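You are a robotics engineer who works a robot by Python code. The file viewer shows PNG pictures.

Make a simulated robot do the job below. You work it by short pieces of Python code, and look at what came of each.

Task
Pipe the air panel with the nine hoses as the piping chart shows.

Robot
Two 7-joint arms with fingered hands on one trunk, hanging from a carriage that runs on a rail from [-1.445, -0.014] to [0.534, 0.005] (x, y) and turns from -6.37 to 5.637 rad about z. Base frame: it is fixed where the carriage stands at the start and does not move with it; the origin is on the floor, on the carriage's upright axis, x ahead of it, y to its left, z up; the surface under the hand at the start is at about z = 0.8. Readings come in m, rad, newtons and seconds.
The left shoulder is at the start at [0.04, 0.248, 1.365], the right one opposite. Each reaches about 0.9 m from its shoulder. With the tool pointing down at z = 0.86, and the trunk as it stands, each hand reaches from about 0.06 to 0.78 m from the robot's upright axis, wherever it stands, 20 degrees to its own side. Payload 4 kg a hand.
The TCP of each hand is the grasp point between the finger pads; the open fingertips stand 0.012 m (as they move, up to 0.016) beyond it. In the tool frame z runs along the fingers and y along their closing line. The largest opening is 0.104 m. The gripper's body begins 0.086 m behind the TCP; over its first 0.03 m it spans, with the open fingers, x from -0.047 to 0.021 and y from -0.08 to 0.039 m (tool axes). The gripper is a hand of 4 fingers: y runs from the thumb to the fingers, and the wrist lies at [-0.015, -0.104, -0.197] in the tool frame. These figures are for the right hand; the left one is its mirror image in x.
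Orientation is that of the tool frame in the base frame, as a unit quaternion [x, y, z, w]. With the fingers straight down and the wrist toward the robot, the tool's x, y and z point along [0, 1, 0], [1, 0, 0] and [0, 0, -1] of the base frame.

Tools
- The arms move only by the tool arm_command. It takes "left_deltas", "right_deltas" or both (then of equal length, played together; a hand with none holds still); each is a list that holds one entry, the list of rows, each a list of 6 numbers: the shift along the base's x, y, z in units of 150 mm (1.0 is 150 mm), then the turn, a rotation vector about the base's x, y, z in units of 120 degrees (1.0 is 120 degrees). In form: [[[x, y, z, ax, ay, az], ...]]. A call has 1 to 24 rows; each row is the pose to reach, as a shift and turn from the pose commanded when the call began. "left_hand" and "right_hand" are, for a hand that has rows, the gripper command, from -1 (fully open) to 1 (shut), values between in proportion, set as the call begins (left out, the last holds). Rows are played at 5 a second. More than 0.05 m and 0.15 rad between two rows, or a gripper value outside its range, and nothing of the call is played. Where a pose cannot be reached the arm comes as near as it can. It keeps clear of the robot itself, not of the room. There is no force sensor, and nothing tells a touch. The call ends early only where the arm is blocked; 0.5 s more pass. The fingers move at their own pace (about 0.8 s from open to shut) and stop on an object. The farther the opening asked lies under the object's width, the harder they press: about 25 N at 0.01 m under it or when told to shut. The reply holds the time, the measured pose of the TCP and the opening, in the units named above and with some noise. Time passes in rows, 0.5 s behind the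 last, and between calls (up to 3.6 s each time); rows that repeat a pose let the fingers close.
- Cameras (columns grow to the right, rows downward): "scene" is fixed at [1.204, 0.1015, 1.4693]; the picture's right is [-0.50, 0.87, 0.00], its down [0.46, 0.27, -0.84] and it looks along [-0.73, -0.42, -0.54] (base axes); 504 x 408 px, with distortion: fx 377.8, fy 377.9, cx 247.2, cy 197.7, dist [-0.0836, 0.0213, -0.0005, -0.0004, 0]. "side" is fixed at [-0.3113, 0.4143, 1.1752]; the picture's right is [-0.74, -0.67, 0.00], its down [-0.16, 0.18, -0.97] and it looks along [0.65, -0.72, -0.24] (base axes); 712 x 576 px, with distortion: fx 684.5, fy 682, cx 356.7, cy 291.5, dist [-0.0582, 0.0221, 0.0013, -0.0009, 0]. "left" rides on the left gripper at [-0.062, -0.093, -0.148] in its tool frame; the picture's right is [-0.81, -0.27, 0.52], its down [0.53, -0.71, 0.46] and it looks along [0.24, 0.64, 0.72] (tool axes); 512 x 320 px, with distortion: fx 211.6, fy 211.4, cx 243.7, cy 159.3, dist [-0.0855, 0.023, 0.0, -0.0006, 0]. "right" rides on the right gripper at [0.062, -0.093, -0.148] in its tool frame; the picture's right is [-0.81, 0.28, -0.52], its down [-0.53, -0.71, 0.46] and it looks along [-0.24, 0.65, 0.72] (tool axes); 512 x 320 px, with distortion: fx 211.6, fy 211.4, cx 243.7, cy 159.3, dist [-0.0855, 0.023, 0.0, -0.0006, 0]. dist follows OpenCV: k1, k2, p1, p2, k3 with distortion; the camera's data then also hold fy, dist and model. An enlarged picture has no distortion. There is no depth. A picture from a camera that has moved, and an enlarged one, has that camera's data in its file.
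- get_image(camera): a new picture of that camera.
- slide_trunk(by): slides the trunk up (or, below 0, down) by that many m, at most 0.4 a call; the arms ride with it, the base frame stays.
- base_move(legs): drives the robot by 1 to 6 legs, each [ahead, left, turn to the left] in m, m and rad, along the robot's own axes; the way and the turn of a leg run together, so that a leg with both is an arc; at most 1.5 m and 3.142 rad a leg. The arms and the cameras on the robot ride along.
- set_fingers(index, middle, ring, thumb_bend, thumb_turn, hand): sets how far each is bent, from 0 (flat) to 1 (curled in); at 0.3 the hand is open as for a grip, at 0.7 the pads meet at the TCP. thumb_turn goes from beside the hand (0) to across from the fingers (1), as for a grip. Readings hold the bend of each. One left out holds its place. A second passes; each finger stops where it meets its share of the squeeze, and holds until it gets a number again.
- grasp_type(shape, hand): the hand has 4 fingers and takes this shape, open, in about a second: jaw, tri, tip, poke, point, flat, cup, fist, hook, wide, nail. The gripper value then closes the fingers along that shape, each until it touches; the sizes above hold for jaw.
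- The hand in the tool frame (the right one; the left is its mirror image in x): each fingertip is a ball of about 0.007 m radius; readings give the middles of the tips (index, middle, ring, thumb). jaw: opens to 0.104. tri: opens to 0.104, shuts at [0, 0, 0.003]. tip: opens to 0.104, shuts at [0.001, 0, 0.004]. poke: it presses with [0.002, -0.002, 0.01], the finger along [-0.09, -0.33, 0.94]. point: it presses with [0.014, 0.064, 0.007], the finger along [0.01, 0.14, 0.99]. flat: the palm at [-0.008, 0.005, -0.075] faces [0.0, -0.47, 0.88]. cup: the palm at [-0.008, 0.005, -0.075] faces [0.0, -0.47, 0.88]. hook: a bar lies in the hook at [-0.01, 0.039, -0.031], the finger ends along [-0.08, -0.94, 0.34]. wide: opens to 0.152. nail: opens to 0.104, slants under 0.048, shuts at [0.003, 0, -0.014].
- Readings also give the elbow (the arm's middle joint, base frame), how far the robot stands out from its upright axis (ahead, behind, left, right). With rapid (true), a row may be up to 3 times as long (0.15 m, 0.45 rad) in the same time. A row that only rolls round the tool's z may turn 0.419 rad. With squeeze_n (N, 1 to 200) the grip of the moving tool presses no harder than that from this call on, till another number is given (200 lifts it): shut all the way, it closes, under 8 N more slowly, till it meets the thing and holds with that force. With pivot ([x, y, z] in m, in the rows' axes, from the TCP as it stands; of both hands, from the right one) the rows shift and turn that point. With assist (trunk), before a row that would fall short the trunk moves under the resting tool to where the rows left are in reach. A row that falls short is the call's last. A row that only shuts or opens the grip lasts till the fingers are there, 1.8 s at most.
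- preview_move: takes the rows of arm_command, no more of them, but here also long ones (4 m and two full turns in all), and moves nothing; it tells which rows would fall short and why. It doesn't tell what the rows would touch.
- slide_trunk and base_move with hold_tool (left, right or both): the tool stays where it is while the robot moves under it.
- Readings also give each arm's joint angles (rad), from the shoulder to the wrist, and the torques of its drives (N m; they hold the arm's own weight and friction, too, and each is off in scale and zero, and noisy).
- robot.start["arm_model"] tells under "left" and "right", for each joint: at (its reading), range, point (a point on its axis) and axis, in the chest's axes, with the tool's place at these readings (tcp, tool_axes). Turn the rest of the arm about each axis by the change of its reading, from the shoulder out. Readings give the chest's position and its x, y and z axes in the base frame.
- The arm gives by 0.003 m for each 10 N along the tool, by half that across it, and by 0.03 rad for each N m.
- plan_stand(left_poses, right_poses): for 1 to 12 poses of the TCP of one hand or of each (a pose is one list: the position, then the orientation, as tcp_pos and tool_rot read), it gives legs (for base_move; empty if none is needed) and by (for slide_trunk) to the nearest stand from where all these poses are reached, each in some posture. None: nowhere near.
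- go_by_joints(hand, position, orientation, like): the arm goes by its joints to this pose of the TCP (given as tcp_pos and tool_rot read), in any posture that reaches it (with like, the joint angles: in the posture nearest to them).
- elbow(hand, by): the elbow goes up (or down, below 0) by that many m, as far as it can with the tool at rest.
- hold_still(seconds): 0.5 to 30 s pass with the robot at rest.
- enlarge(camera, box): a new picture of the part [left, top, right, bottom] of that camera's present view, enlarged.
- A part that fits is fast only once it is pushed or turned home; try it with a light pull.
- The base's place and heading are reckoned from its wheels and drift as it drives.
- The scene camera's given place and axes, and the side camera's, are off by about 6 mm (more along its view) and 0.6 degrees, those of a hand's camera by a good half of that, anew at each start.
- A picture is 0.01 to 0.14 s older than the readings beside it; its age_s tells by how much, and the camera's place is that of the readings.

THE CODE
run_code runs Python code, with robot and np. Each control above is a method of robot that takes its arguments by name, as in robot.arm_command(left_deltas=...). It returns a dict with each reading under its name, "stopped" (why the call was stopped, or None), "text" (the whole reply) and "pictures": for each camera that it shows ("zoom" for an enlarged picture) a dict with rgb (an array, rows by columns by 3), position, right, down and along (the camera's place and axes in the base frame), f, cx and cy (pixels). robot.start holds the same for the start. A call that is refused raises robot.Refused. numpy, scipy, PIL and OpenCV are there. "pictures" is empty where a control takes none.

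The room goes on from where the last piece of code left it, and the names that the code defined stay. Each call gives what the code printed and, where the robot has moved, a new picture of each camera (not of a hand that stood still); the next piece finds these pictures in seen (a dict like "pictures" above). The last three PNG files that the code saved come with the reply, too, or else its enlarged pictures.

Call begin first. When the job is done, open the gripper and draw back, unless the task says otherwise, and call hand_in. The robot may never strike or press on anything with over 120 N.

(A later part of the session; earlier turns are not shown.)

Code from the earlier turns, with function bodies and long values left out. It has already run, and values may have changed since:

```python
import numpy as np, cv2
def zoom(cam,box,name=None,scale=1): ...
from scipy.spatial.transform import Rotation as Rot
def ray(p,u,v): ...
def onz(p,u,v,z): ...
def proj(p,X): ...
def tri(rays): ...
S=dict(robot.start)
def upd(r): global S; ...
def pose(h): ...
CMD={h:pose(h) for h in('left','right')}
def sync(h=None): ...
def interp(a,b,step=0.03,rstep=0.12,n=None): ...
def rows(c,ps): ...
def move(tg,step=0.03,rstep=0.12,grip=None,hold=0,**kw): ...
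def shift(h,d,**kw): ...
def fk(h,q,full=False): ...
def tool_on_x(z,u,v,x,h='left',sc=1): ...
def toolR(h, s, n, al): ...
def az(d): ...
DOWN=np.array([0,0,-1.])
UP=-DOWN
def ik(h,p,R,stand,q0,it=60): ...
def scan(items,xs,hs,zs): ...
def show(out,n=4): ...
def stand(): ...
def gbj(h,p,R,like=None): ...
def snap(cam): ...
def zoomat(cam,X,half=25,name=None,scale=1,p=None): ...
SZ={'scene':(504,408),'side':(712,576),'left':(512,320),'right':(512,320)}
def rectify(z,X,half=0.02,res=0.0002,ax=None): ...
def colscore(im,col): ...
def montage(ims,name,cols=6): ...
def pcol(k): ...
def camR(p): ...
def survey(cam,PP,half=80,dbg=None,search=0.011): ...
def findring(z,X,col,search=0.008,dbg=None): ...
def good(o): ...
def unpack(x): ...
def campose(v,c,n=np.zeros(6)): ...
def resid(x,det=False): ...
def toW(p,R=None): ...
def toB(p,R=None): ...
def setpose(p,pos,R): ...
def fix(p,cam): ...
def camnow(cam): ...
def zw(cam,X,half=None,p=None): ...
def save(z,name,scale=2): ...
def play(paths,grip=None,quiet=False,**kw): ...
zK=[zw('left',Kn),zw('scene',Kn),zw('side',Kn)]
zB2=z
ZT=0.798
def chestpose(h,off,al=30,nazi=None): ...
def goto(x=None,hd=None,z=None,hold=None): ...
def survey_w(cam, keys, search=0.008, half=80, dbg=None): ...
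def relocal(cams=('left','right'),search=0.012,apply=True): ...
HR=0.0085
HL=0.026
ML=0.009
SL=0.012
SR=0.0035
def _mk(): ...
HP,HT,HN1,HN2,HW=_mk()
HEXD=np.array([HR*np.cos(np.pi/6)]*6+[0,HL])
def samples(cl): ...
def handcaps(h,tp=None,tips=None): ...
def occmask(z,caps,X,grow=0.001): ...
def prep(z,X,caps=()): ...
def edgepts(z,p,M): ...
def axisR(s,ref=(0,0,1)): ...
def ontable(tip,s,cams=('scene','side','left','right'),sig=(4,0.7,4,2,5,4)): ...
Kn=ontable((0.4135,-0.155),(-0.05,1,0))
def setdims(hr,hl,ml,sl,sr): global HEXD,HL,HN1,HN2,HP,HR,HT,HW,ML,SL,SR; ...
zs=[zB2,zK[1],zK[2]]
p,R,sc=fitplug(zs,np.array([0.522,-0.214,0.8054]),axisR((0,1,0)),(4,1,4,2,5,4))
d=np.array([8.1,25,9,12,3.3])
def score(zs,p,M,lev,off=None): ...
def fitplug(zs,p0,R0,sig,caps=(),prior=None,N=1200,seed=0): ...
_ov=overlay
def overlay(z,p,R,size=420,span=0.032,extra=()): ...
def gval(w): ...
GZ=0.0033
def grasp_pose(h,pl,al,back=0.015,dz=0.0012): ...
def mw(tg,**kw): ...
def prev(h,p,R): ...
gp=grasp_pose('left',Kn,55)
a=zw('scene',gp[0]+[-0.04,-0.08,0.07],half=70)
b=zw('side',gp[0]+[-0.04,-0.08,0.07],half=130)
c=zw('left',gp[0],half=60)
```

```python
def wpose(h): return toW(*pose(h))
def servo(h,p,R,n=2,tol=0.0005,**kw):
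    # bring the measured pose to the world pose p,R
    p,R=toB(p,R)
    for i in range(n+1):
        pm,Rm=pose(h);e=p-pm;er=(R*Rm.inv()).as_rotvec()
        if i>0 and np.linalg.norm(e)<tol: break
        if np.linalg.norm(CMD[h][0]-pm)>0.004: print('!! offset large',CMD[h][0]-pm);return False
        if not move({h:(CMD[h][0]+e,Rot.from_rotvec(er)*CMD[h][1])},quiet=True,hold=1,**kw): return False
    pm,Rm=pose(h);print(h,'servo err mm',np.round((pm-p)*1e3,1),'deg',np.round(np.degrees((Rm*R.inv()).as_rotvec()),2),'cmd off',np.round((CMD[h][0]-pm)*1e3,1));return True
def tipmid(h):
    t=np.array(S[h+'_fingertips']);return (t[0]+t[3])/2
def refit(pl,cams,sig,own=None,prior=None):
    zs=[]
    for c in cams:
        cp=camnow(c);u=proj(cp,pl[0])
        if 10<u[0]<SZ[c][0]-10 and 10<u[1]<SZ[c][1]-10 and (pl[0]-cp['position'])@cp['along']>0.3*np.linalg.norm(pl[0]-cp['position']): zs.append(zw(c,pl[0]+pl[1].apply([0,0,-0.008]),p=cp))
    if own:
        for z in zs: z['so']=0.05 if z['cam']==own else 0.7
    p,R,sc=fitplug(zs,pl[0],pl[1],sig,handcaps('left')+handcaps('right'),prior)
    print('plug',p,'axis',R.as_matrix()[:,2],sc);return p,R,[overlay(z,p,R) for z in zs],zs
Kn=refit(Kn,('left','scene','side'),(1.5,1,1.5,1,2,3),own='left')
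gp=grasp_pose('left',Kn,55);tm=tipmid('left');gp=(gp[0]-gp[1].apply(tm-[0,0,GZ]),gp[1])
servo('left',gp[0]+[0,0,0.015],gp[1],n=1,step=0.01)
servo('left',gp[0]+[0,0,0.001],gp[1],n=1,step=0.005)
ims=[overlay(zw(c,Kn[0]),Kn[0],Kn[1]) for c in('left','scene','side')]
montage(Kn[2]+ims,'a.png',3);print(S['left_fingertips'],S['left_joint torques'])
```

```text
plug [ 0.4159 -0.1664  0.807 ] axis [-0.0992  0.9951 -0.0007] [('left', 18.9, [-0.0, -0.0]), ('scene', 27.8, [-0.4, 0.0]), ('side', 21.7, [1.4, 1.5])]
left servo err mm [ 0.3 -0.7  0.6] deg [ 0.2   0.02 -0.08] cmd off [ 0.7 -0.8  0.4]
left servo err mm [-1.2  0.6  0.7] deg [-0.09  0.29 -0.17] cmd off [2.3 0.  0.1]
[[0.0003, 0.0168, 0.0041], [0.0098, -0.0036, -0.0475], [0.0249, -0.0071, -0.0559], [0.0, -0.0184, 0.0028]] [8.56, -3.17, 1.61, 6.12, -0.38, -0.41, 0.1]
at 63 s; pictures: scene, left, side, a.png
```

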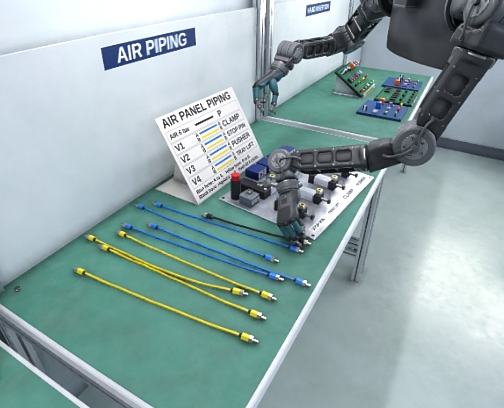

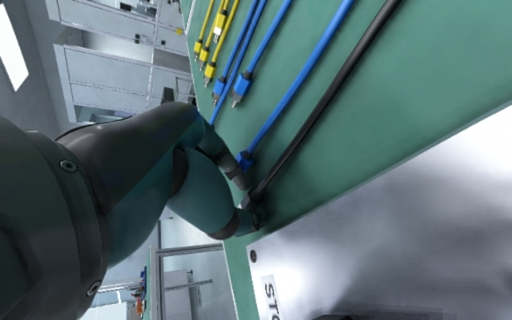

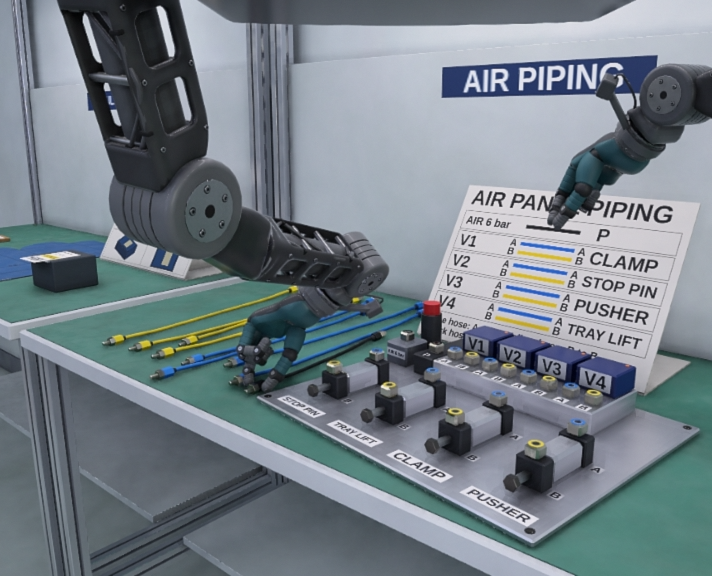

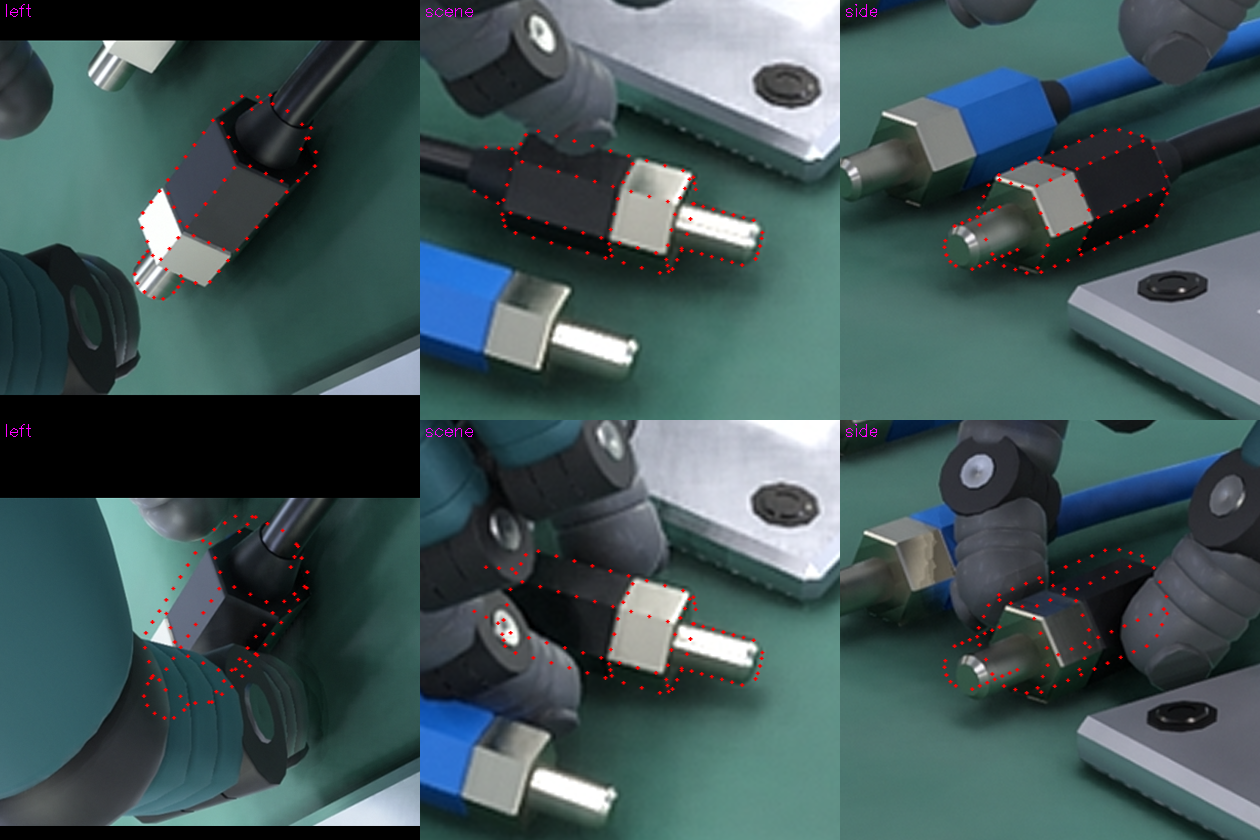

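```python
L=[]
for i in range(5):
    r=upd(robot.hold_still(seconds=0.5));p=snap('left');L.append(np.r_[r['left_tcp_pos'],p['position'],r['left_tool_rot']])
L=np.array(L);print(L);print(L.std(0)*1e3)
def drawtips(z,h,size=520,span=0.032):
    p,R=wpose(h);t=p+R.apply(np.array(S[h+'_fingertips'])[[0,3]]);c=proj(z,t.mean(0));mm=z['f']/((t.mean(0)-z['position'])@z['along']);k=size/(2*span*mm)
    A=np.array([[k,0,size/2-k*c[0]],[0,k,size/2-k*c[1]]]);im=cv2.warpAffine(z['rgb'],A,(size,size),flags=cv2.INTER_CUBIC)
    for x in t:
        w=A@np.r_[proj(z,x),1];cv2.circle(im,(int(w[0]*8),int(w[1]*8)),int(8*0.007*k*z['f']/((x-z['position'])@z['along'])),(255,0,0),1,cv2.LINE_AA,3)
    return im
montage([drawtips(zw(c,Kn[0]+[0,-0.015,0]),'left') for c in('left','scene','side')],'a.png',3)
```

```text
[[ 0.4178 -0.1831  0.8124  0.3402 -0.3285  0.8977  0.641   0.706   0.2    -0.224 ]
 [ 0.4177 -0.183   0.8124  0.3401 -0.3283  0.8976  0.641   0.706   0.2    -0.224 ]
 [ 0.4176 -0.1829  0.8123  0.3402 -0.3283  0.8976  0.641   0.707   0.199  -0.225 ]
 [ 0.4176 -0.1829  0.8122  0.3403 -0.3283  0.8976  0.642   0.706   0.2    -0.224 ]
 [ 0.4178 -0.183   0.8124  0.3405 -0.3284  0.8978  0.642   0.706   0.2    -0.224 ]]
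[0.0894 0.0748 0.08   0.1356 0.08   0.08   0.4899 0.4    0.4    0.4   ]
at 66 s; pictures: scene, side, a.png
```

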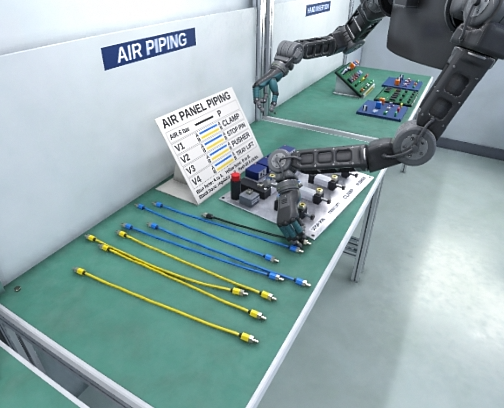

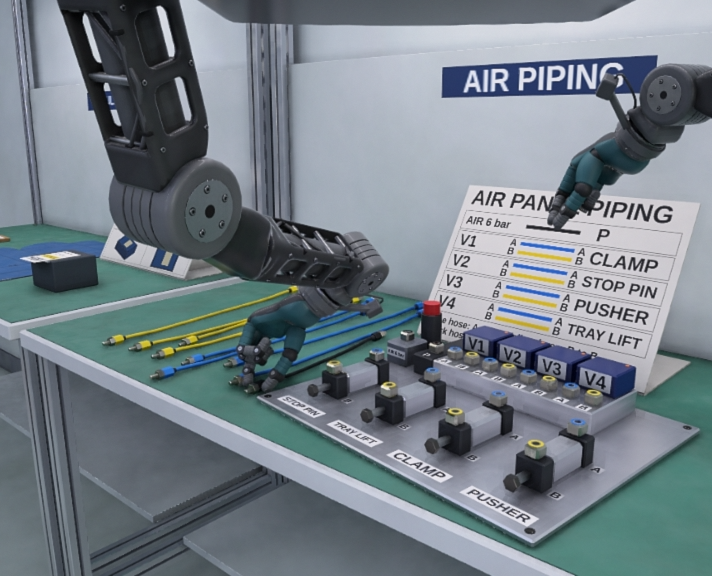

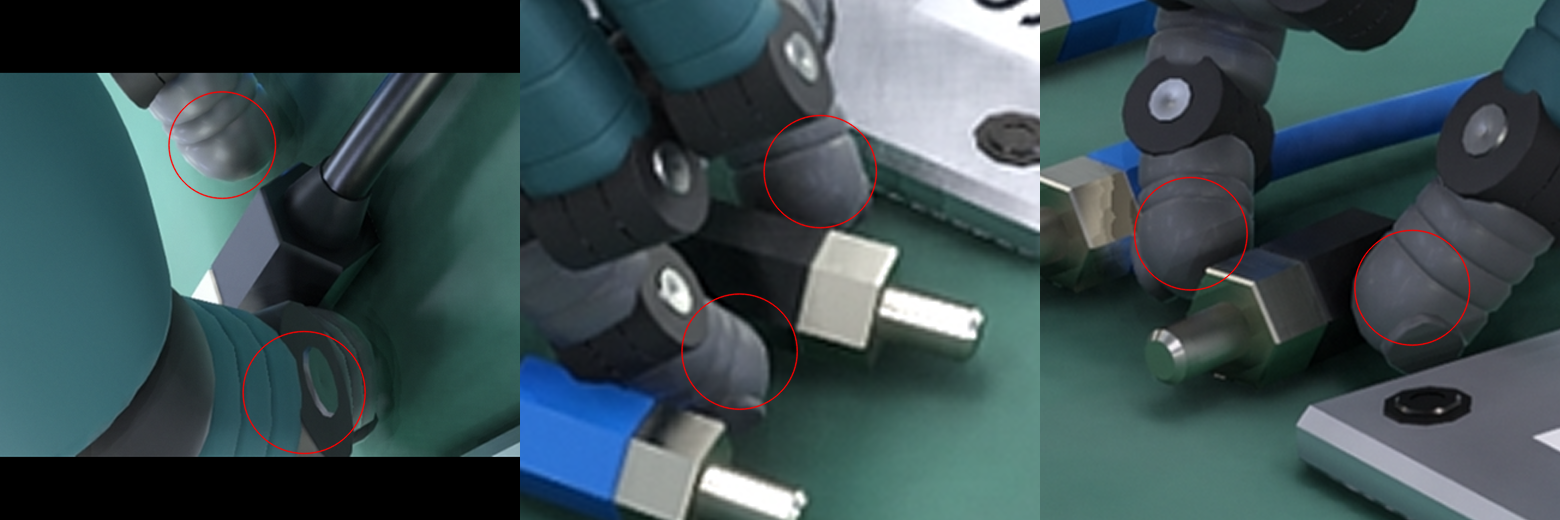

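```python
shift('left',[-0.0008,0,-0.0024],hold=1)
def grip(h,g,sq=None,n=1):
    kw={'squeeze_n':sq} if sq else {}
    play({h:[CMD[h]]*n},{h:g},quiet=True,**kw);print(h,'open',S[h+'_opening'],np.array(S[h+'_fingertips'])[[0,3]].tolist(),'dev',np.round((pose(h)[0]-CMD[h][0])*1e3,1))
grip('left',-0+1.0,8,n=3)
i1=[drawtips(zw(c,Kn[0]+[0,-0.015,0]),'left') for c in('left','scene','side')]
grip('left',1.0,25,n=3)
shift('left',[0,0,0.03],step=0.008)
print(np.array(S['left_fingertips'])[[0,3]])
i2=[drawtips(zw(c,wpose('left')[0]),'left') for c in('left','scene','side')]
montage(i1+i2,'a.png',3)
```

```text
left at [ 0.418  -0.1831  0.8121] err mm [-1.5  0.1  2.1] deg [ 0.04 -0.12 -0.23] open 0.0219
left open 0.0084 [[-0.0002, 0.0125, 0.0048], [-0.0007, -0.0135, 0.003]] dev [2.  0.5 2. ]
left open 0.006 [[-0.0006, 0.0118, 0.0047], [0.001, -0.0095, 0.0021]] dev [1.6 0.4 2.3]
left at [ 0.4184 -0.1813  0.8383] err mm [-1.1  1.9 -1.7] deg [ 0.16  0.12 -0.15] open 0.0001
[[-0.0015  0.0035  0.0034]
 [ 0.0012 -0.0057  0.0027]]
at 70 s; pictures: scene, left, side, a.png
```

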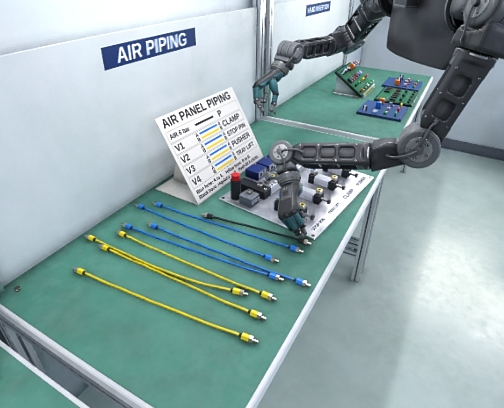

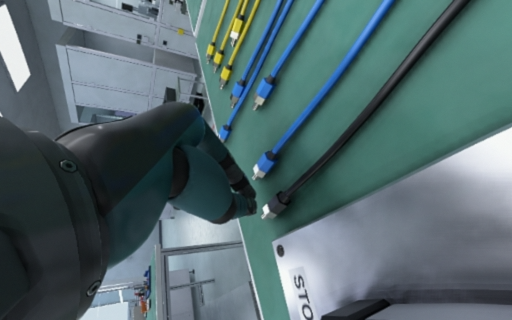

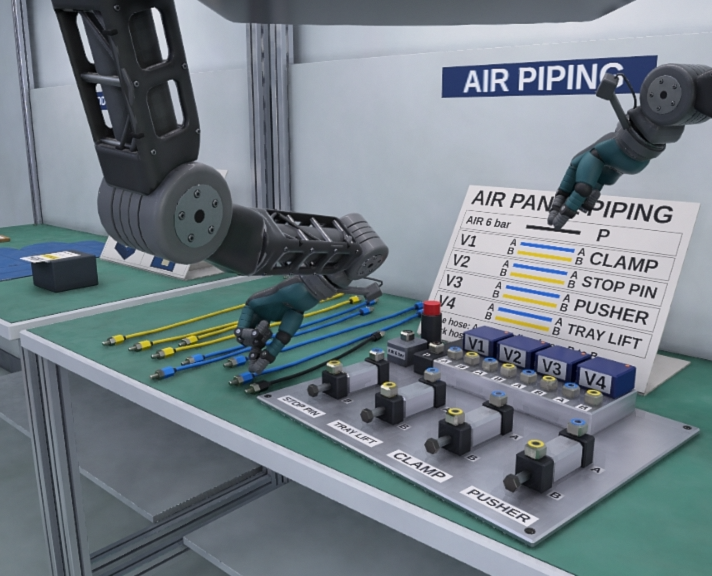

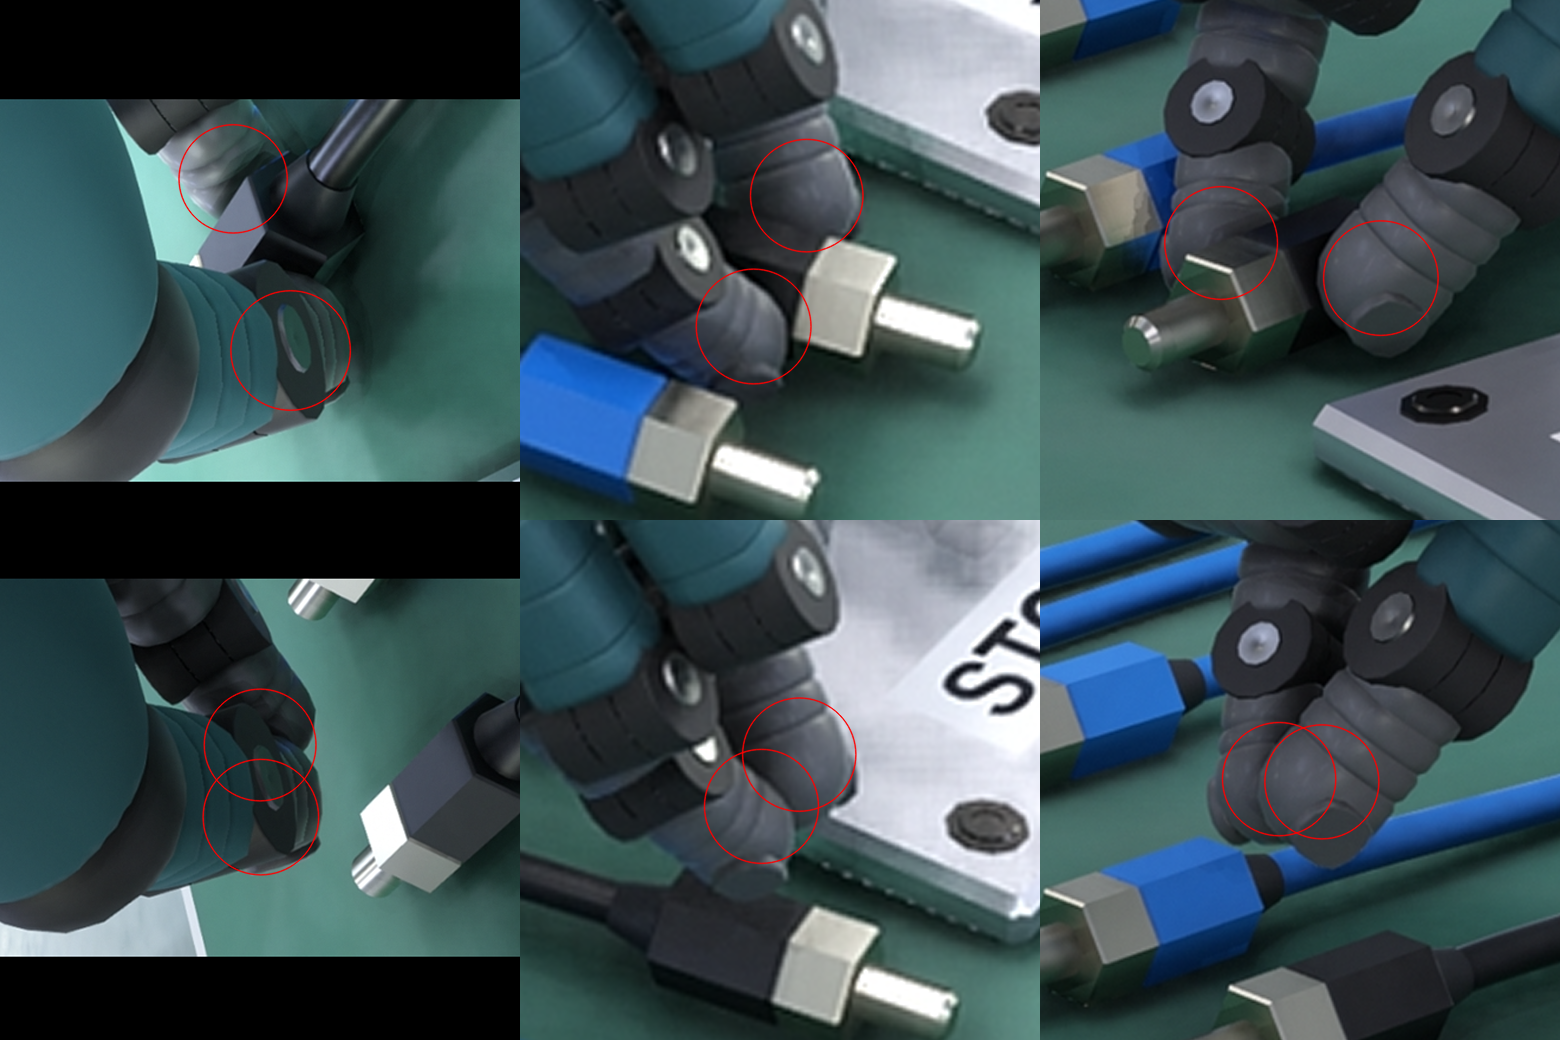

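```python
shift('left',[0,0,0.04],grip={'left':0.0},squeeze_n=200)
def prof(h):
    p,R=wpose(h);return drawtips(zw('side',p+R.apply([0,0,-0.015])),h,size=440,span=0.04)
ims=[]
for w in(0.024,0.014):
    grip('left',gval(w),n=4);print(S['left_bend']);ims.append(prof('left'))
upd(robot.grasp_type(shape='nail',hand='left'))
for w in(0.048,0.036,0.026,0.020,0.014,0.008):
    grip('left',gval(w),n=4);print(S['left_bend']);ims.append(prof('left'))
montage(ims,'a.png',4)
```

```text
left at [ 0.4192 -0.1815  0.8759] err mm [-0.3  1.7 -4.1] deg [ 0.03  0.19 -0.13] open 0.0495
left open 0.0232 [[-0.0007, 0.0179, 0.0038], [0.0005, -0.0203, 0.0031]] dev [-0.4  1.5 -4.3]
[0.61, 0.93, 0.95, 0.62, 1.0]
left open 0.0122 [[0.0005, 0.0137, 0.004], [-0.0001, -0.0147, 0.0036]] dev [-0.4  1.5 -4.3]
[0.63, 0.93, 0.95, 0.65, 1.0]
left open 0.0483 [[-0.0005, 0.031, -0.0142], [-0.0012, -0.0322, -0.0131]] dev [-0.4  1.5 -4.3]
[0.6, 0.93, 0.95, 0.39, 1.0]
left open 0.0367 [[-0.0023, 0.0259, -0.0137], [-0.0021, -0.0264, -0.0147]] dev [-0.4  1.5 -4.3]
[0.67, 0.93, 0.95, 0.46, 1.0]
left open 0.026 [[-0.0024, 0.0206, -0.0137], [-0.0026, -0.0213, -0.0149]] dev [-0.4  1.5 -4.3]
[0.71, 0.93, 0.95, 0.5, 1.0]
left open 0.0205 [[-0.003, 0.0181, -0.0138], [-0.0021, -0.0185, -0.015]] dev [-0.4  1.5 -4.3]
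[0.72, 0.93, 0.95, 0.5, 1.0]
left open 0.0142 [[-0.0025, 0.0146, -0.0141], [-0.0027, -0.0147, -0.0153]] dev [-0.4  1.5 -4.3]
[0.73, 0.93, 0.95, 0.5, 1.0]
left open 0.0082 [[-0.0037, 0.0105, -0.0141], [-0.0033, -0.0122, -0.0145]] dev [-0.4  1.5 -4.3]
[0.74, 0.93, 0.95, 0.5, 1.0]
at 84 s; pictures: scene, left, side, a.png
```

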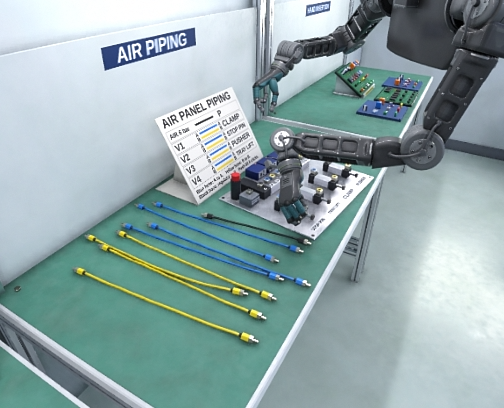

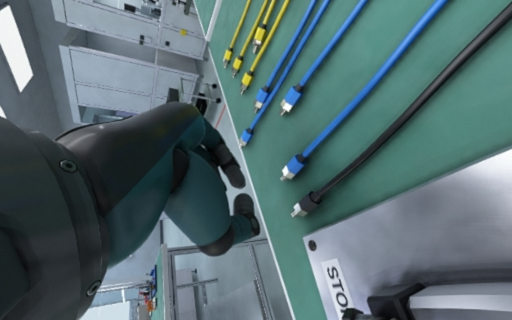

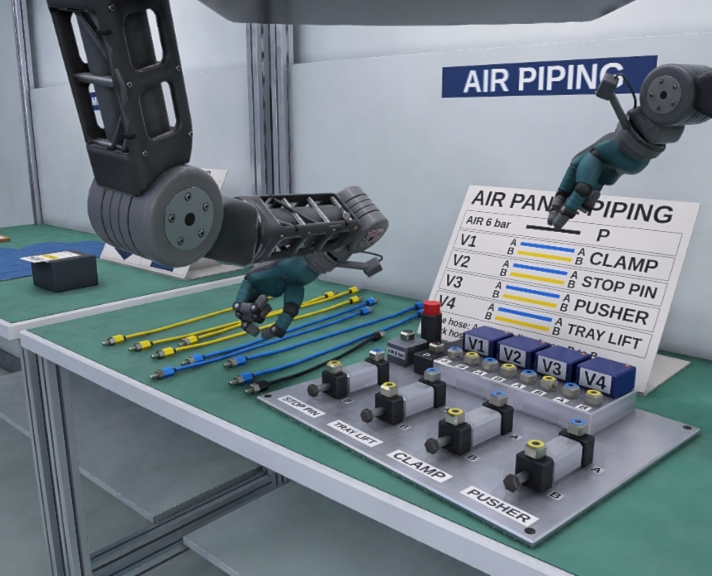

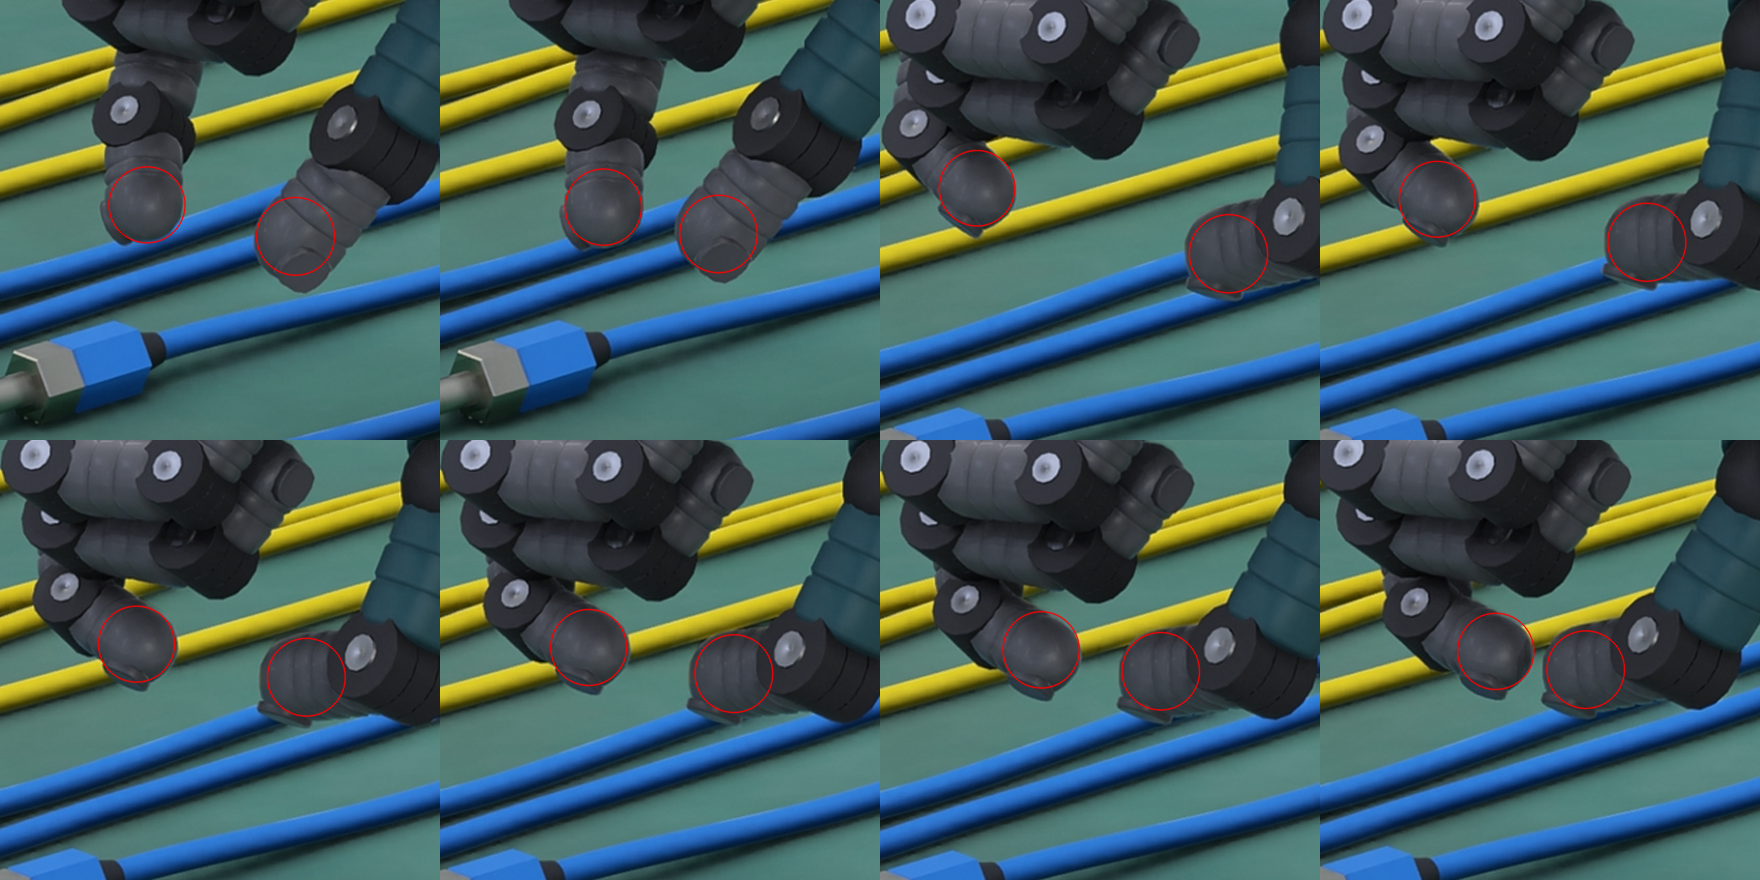

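```python
_move=move
def move(tg,step=0.03,rstep=0.12,grip=None,hold=0,resync=True,**kw):
    if resync:
        for h in tg: sync(h)
    return _move(tg,step,rstep,grip,hold,**kw)
def shift(h,d,**kw): sync(h);return _move({h:(CMD[h][0]+np.array(d,float),CMD[h][1])},**kw)
def grip(h,g,sq=None,n=1):
    kw={'squeeze_n':sq} if sq else {};sync(h)
    play({h:[CMD[h]]*n},{h:g},quiet=True,**kw);print(h,'open',S[h+'_opening'],np.array(S[h+'_fingertips'])[[0,3]].tolist(),'dev',np.round((pose(h)[0]-CMD[h][0])*1e3,1))
upd(robot.grasp_type(shape='tip',hand='left'));grip('left',gval(0.023),n=6)
Kn=refit(Kn,('scene','side'),(2,0.6,2,1,3,3))
gp=grasp_pose('left',Kn,52,dz=0.002);gp=(gp[0]-gp[1].apply([0,-0.001,0]),gp[1])
mw({'left':(gp[0]+[0,0,0.02],gp[1])},step=0.015,hold=1)
mw({'left':(gp[0]+[0,0,0.008],gp[1])},step=0.006,hold=1)
mw({'left':(gp[0]+[0,0,0.0],gp[1])},step=0.003,hold=1)
i0=[drawtips(zw(c,Kn[0]+[0,-0.015,0]),'left',420) for c in('left','scene','side')]
grip('left',1.0,4,n=6)
i1=[drawtips(zw(c,Kn[0]+[0,-0.015,0]),'left',420) for c in('left','scene','side')]
shift('left',[0,0,0.012],step=0.004)
i2=[drawtips(zw(c,wpose('left')[0]),'left',420) for c in('left','scene','side')]
montage(i0+i1+i2,'a.png',3)
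```

```text
left open 0.0209 [[-0.0001, 0.018, 0.004], [0.0003, -0.0188, 0.0034]] dev [0. 0. 0.]
plug [ 0.4129 -0.167   0.8056] axis [-0.0025  1.      0.0018] [('scene', 30.1, [-0.0, -0.0]), ('side', 23.5, [-0.0, 0.0])]
left at [ 0.4142 -0.1846  0.8342] err mm [-0.4 -0.3  4.4] deg [ 0.05 -0.21  0.21] open 0.0209
left at [ 0.4143 -0.1853  0.8167] err mm [-0.3 -1.  -1.1] deg [-0.05 -0.26  0.11] open 0.0209
left at [ 0.4152 -0.1839  0.8115] err mm [0.6 0.4 1.7] deg [ 0.13  0.03 -0.22] open 0.023
left open 0.0083 [[0.0001, 0.0134, 0.0053], [0.0012, -0.0131, 0.003]] dev [ 1.9 -1.4  0.6]
left at [ 0.4135 -0.1839  0.8209] err mm [-3.6  1.4 -3.2] deg [-0.08  0.28 -0.07] open 0.0061
at 95 s; pictures: scene, left, side, a.png
```

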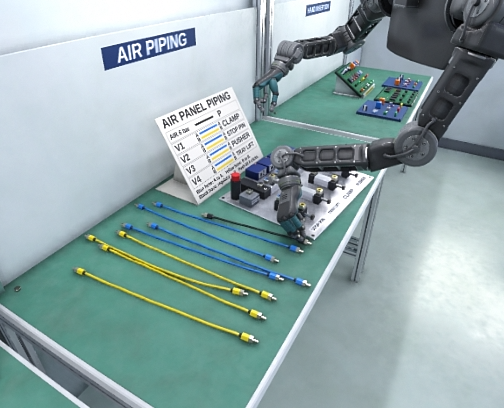

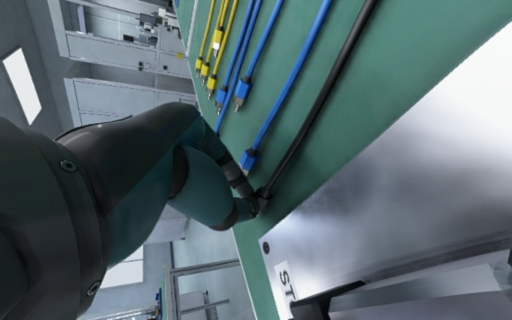

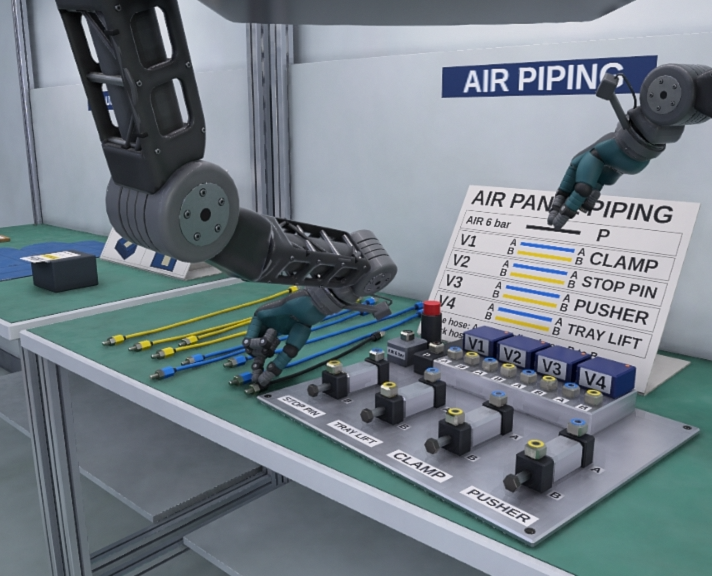

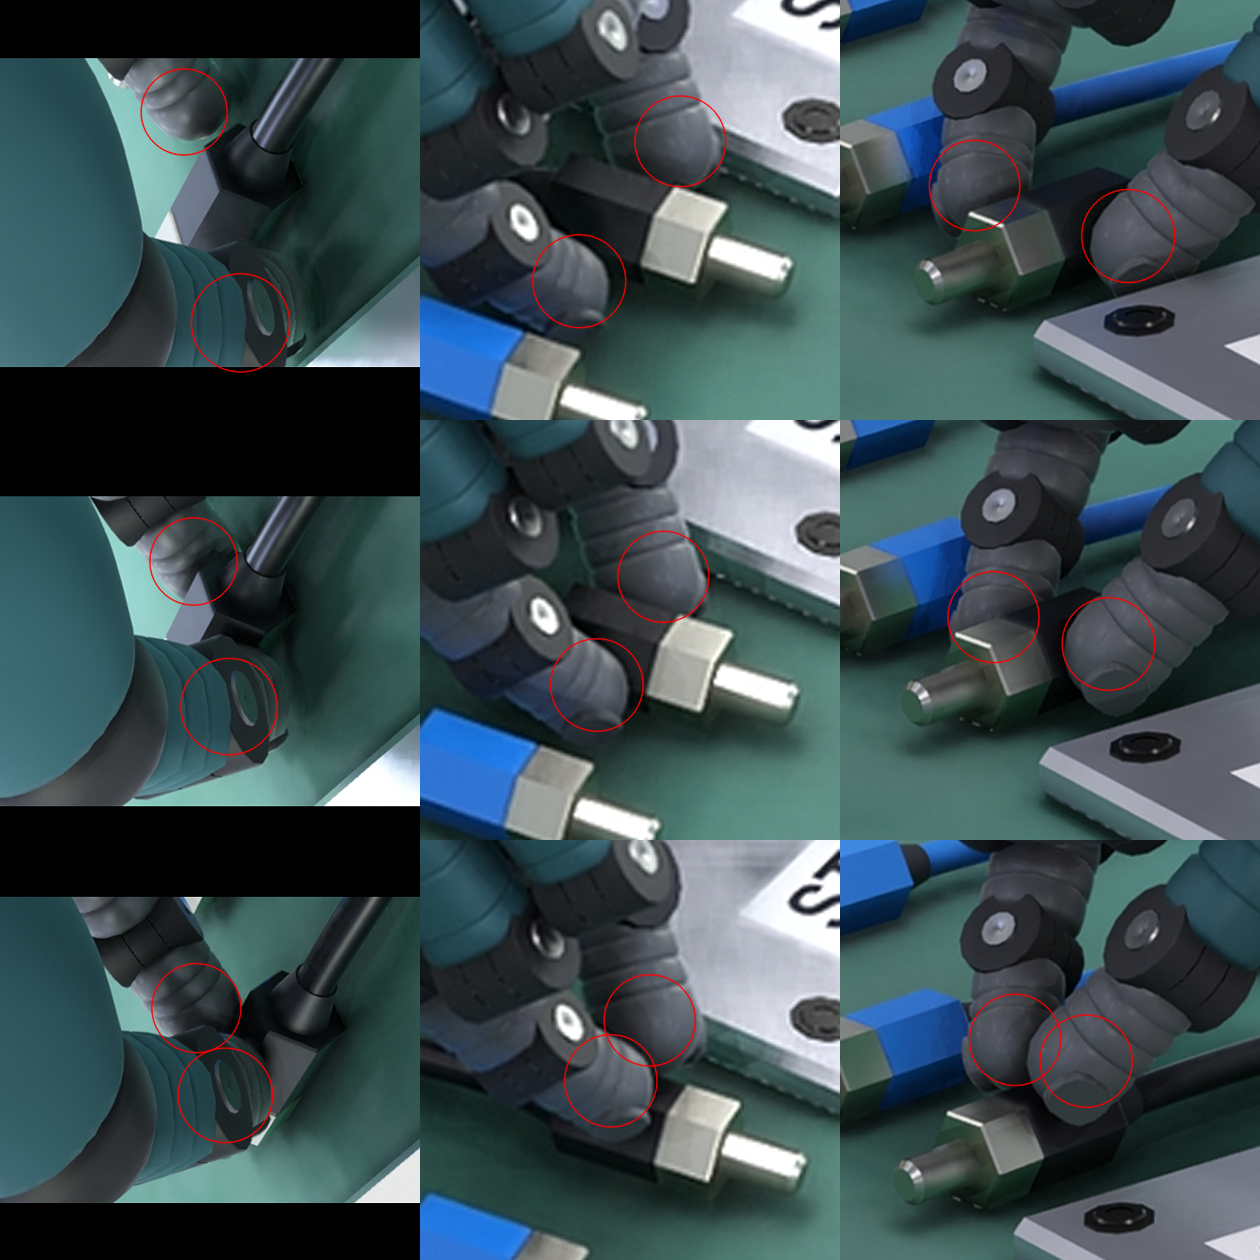

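```python
grip('left',gval(0.02),200,n=2)
shift('left',[0,-0.04,0.07])
def vertR(yaz): 
    y=az(yaz);return Rot.from_matrix(np.stack([np.cross(y,DOWN),y,DOWN],1))
mw({'left':(np.array([0.43,-0.33,0.93]),vertR(8))})
upd(robot.grasp_type(shape='nail',hand='left'));grip('left',gval(0.018),n=6)
def topview(z,c,half,res,h=ZT+0.003,grid=0.02):
    im,g=rectify(z,np.r_[c[:2],h],half,res,ax=(np.array([-1.,0,0]),np.array([0,1.,0])));im=im.copy()
    for x in np.arange(np.ceil((c[0]-half)/grid)*grid,c[0]+half,grid):
        i=int(round((c[0]-x+half)/res));im[::4,min(i,im.shape[1]-1)]=255;cv2.putText(im,'%.2f'%x,(i-14,12),0,0.35,(255,255,0),1)
    for y in np.arange(np.ceil((c[1]-half)/grid)*grid,c[1]+half,grid):
        j=int(round((y-c[1]+half)/res));im[min(j,im.shape[0]-1),::4]=255;cv2.putText(im,'%.2f'%y,(0,j),0,0.35,(255,255,0),1)
    return im
c=np.array([0.44,-0.33,0.8])
montage([topview(zw('left',c,half=90),c,0.07,0.00022),topview(zw('scene',c),c,0.07,0.00022)],'a.png',2)
print(S['left_joint angles'])
```

```text
left open 0.0182 [[-0.0001, 0.0159, 0.0041], [-0.0003, -0.018, 0.003]] dev [ 0.2 -0.2  0.1]
left at [ 0.412  -0.2238  0.8927] err mm [-1.7  0.3  1.7] deg [ 0.   -0.05  0.15] open 0.0182
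left at [ 0.4324 -0.3308  0.9283] err mm [ 1.7 -0.5 -1.3] deg [-0.11  0.4  -0.14] open 0.0182
left open 0.0182 [[-0.0022, 0.0164, -0.0143], [-0.0029, -0.0172, -0.0142]] dev [0.1 0.  0. ]
[0.318, -0.014, -0.583, 1.426, -0.483, -1.684, 1.51]
at 102 s; pictures: scene, left, side, a.png
```

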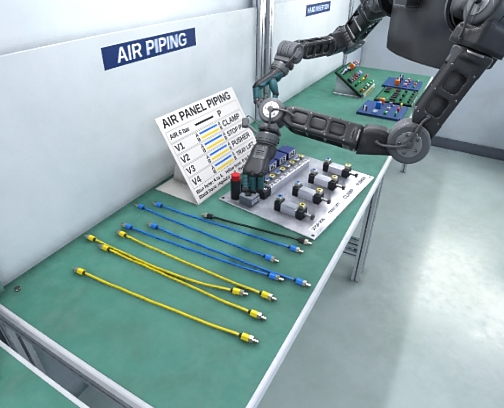

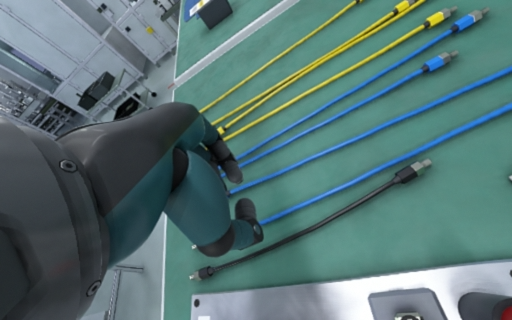

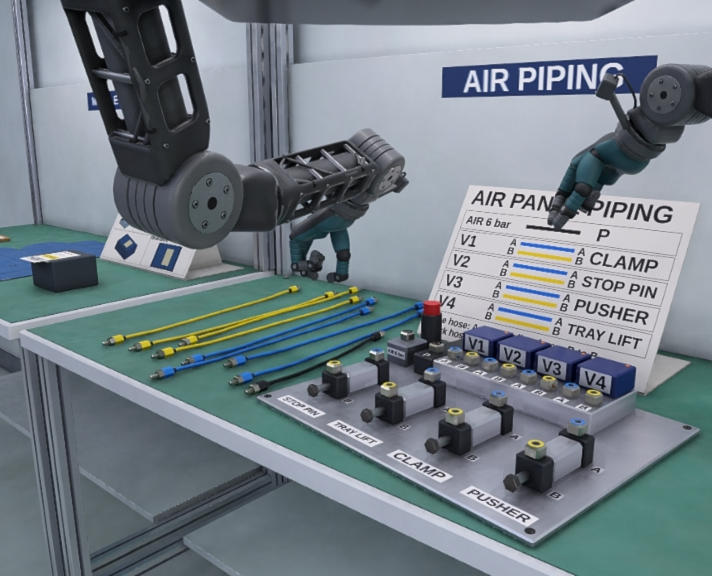

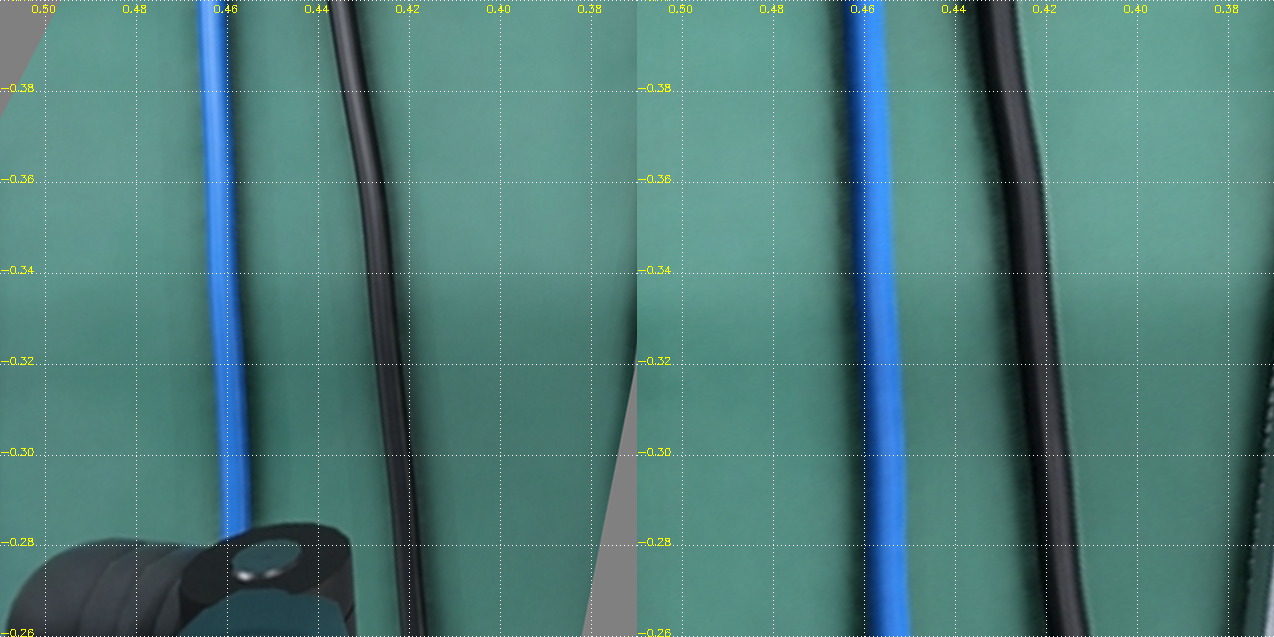

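```python
NC=np.array([-0.0026,-0.0003,-0.0143])
R=vertR(5);G=np.array([0.4245,-0.33,0.8095]);p=G-R.apply(NC)
mw({'left':(p+[0,0,0.03],R)},step=0.02,hold=1)
mw({'left':(p+[0,0,0.006],R)},step=0.008,hold=1)
for i in range(4):
    z0=pose('left')[0][2];shift('left',[0,0,-0.002],hold=1);print(S['left_joint torques'])
    if z0-pose('left')[0][2]<0.0009: break
i0=[drawtips(zw(c,G),'left',420) for c in('left','scene','side')]
grip('left',1.0,5,n=6)
i1=[drawtips(zw(c,G),'left',420) for c in('left','scene','side')]
shift('left',[0,0,0.024],step=0.008)
i2=[drawtips(zw(c,G+[0,0,0.02]),'left',420) for c in('left','scene','side')]
montage(i0+i1+i2,'a.png',3)
```

```text
left at [ 0.426  -0.3276  0.8239] err mm [ 0.8  0.1 -0.9] deg [ 0.01 -0.32  0.26] open 0.0182
left at [ 0.4246 -0.3277  0.8013] err mm [-0.6  0.   0.5] deg [-0.01  0.16 -0.22] open 0.0182
left at [ 0.4239 -0.3287  0.7985] err mm [-0.7 -1.  -0.8] deg [0. 0. 0.] open 0.0182
[11.51, -4.45, 1.92, 7.63, -0.67, -0.08, 0.13]
left at [ 0.4246 -0.3283  0.7974] err mm [0.7 0.4 0.9] deg [0. 0. 0.] open 0.0182
[12.11, -5.5, 1.61, 7.38, -0.62, -0.03, 0.11]
left at [ 0.4244 -0.328   0.7946] err mm [-0.2  0.3 -0.8] deg [0. 0. 0.] open 0.0183
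[11.61, -5.04, 1.66, 6.99, -0.59, -0.13, 0.13]
left at [ 0.4246 -0.3274  0.7943] err mm [0.2 0.6 1.7] deg [-0.15 -0.17  0.16] open 0.0185
[10.99, -5.24, 1.68, 6.48, -0.44, 0.09, 0.12]
left open 0.0 [[-0.0047, 0.0031, -0.0138], [-0.002, -0.0118, -0.0146]] dev [ 1.2 -0.9  1.6]
left at [ 0.4247 -0.327   0.8166] err mm [-1.1  1.3 -3.3] deg [ 0.24  0.09 -0.  ] open 0.0
at 112 s; pictures: scene, left, side, a.png
```

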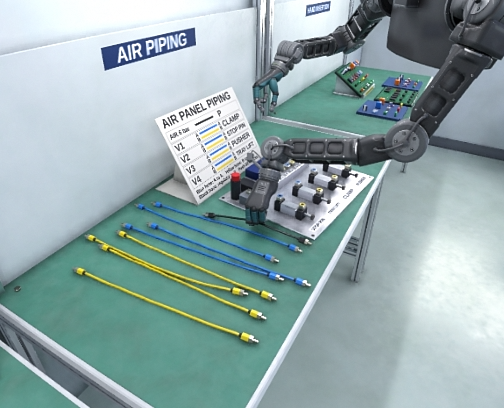

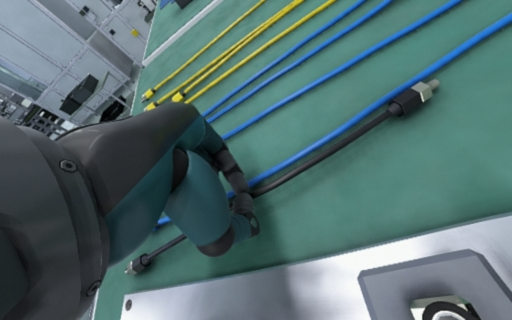

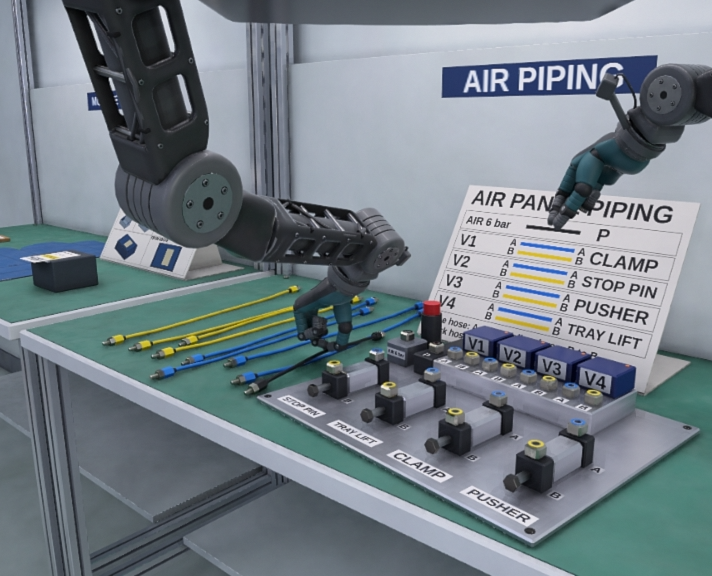

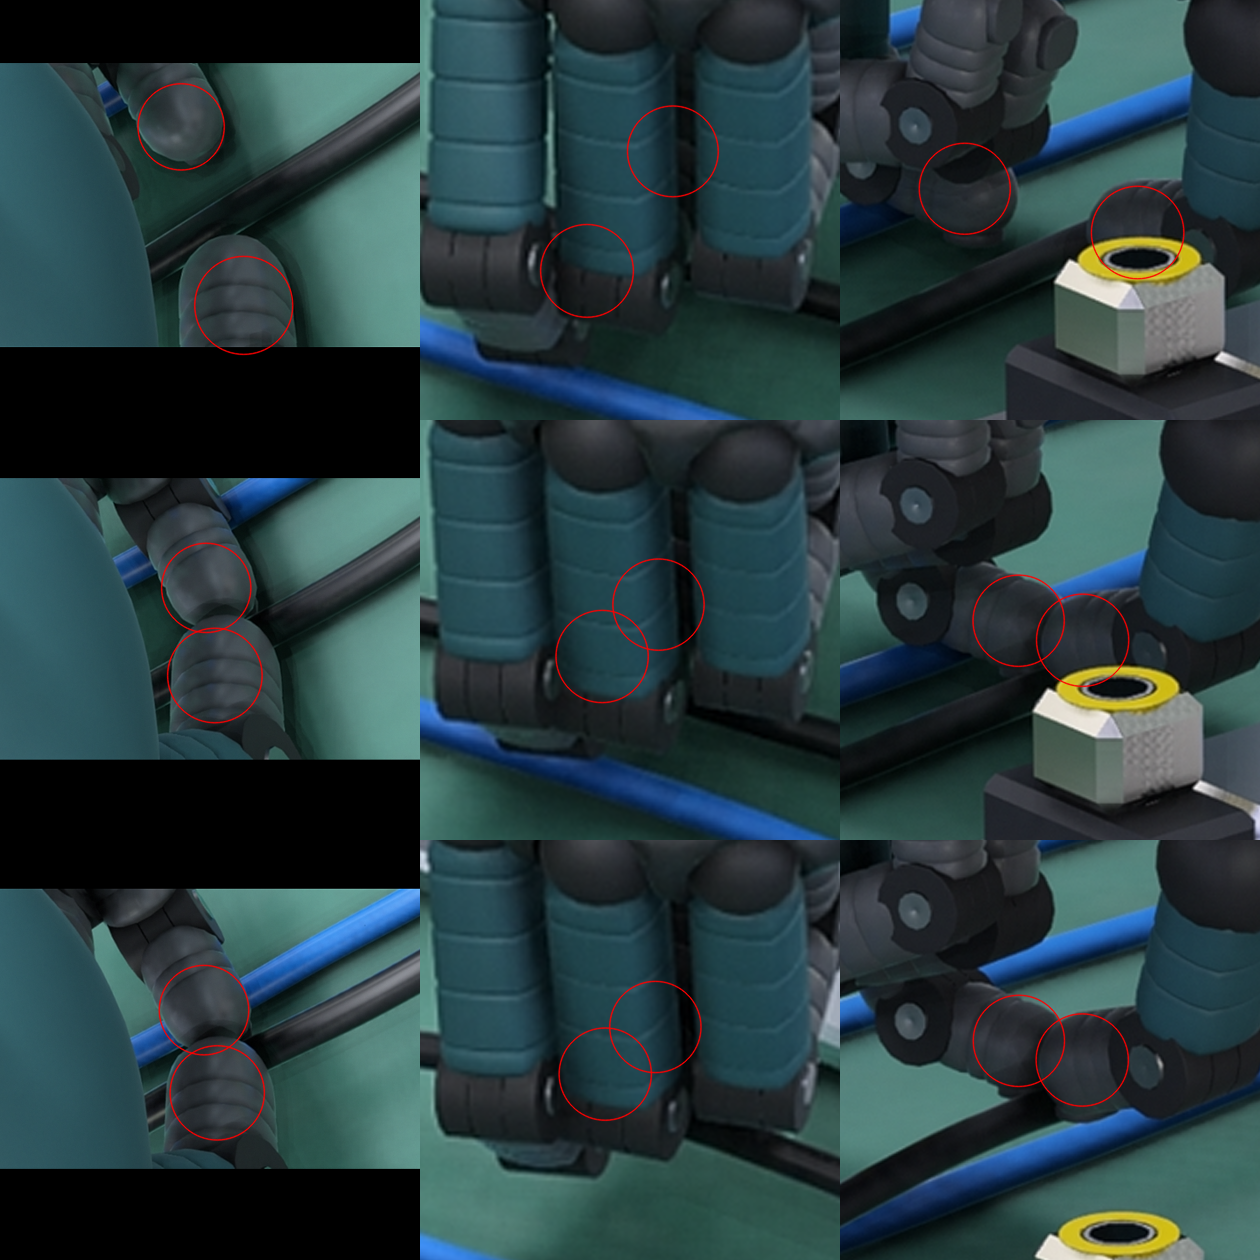

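```python
shift('left',[0,0,0.08],step=0.008)
a=zw('side',wpose('left')[0],half=130)
shift('left',[0,0,0.10],step=0.01,hold=4)
b=zw('side',wpose('left')[0]-[0,0,0.05],half=130);c=zw('scene',wpose('left')[0]-[0,0,0.05],half=70)
montage([a['rgb'],b['rgb'],c['rgb']],'a.png',3)
```

```text
left at [ 0.4247 -0.3291  0.8972] err mm [ 0.  -2.1  0.6] deg [0. 0. 0.] open 0.0
left at [ 0.4254 -0.3265  0.9979] err mm [0.7 2.6 0.7] deg [0. 0. 0.] open 0.0
at 118 s; pictures: scene, left, side
```

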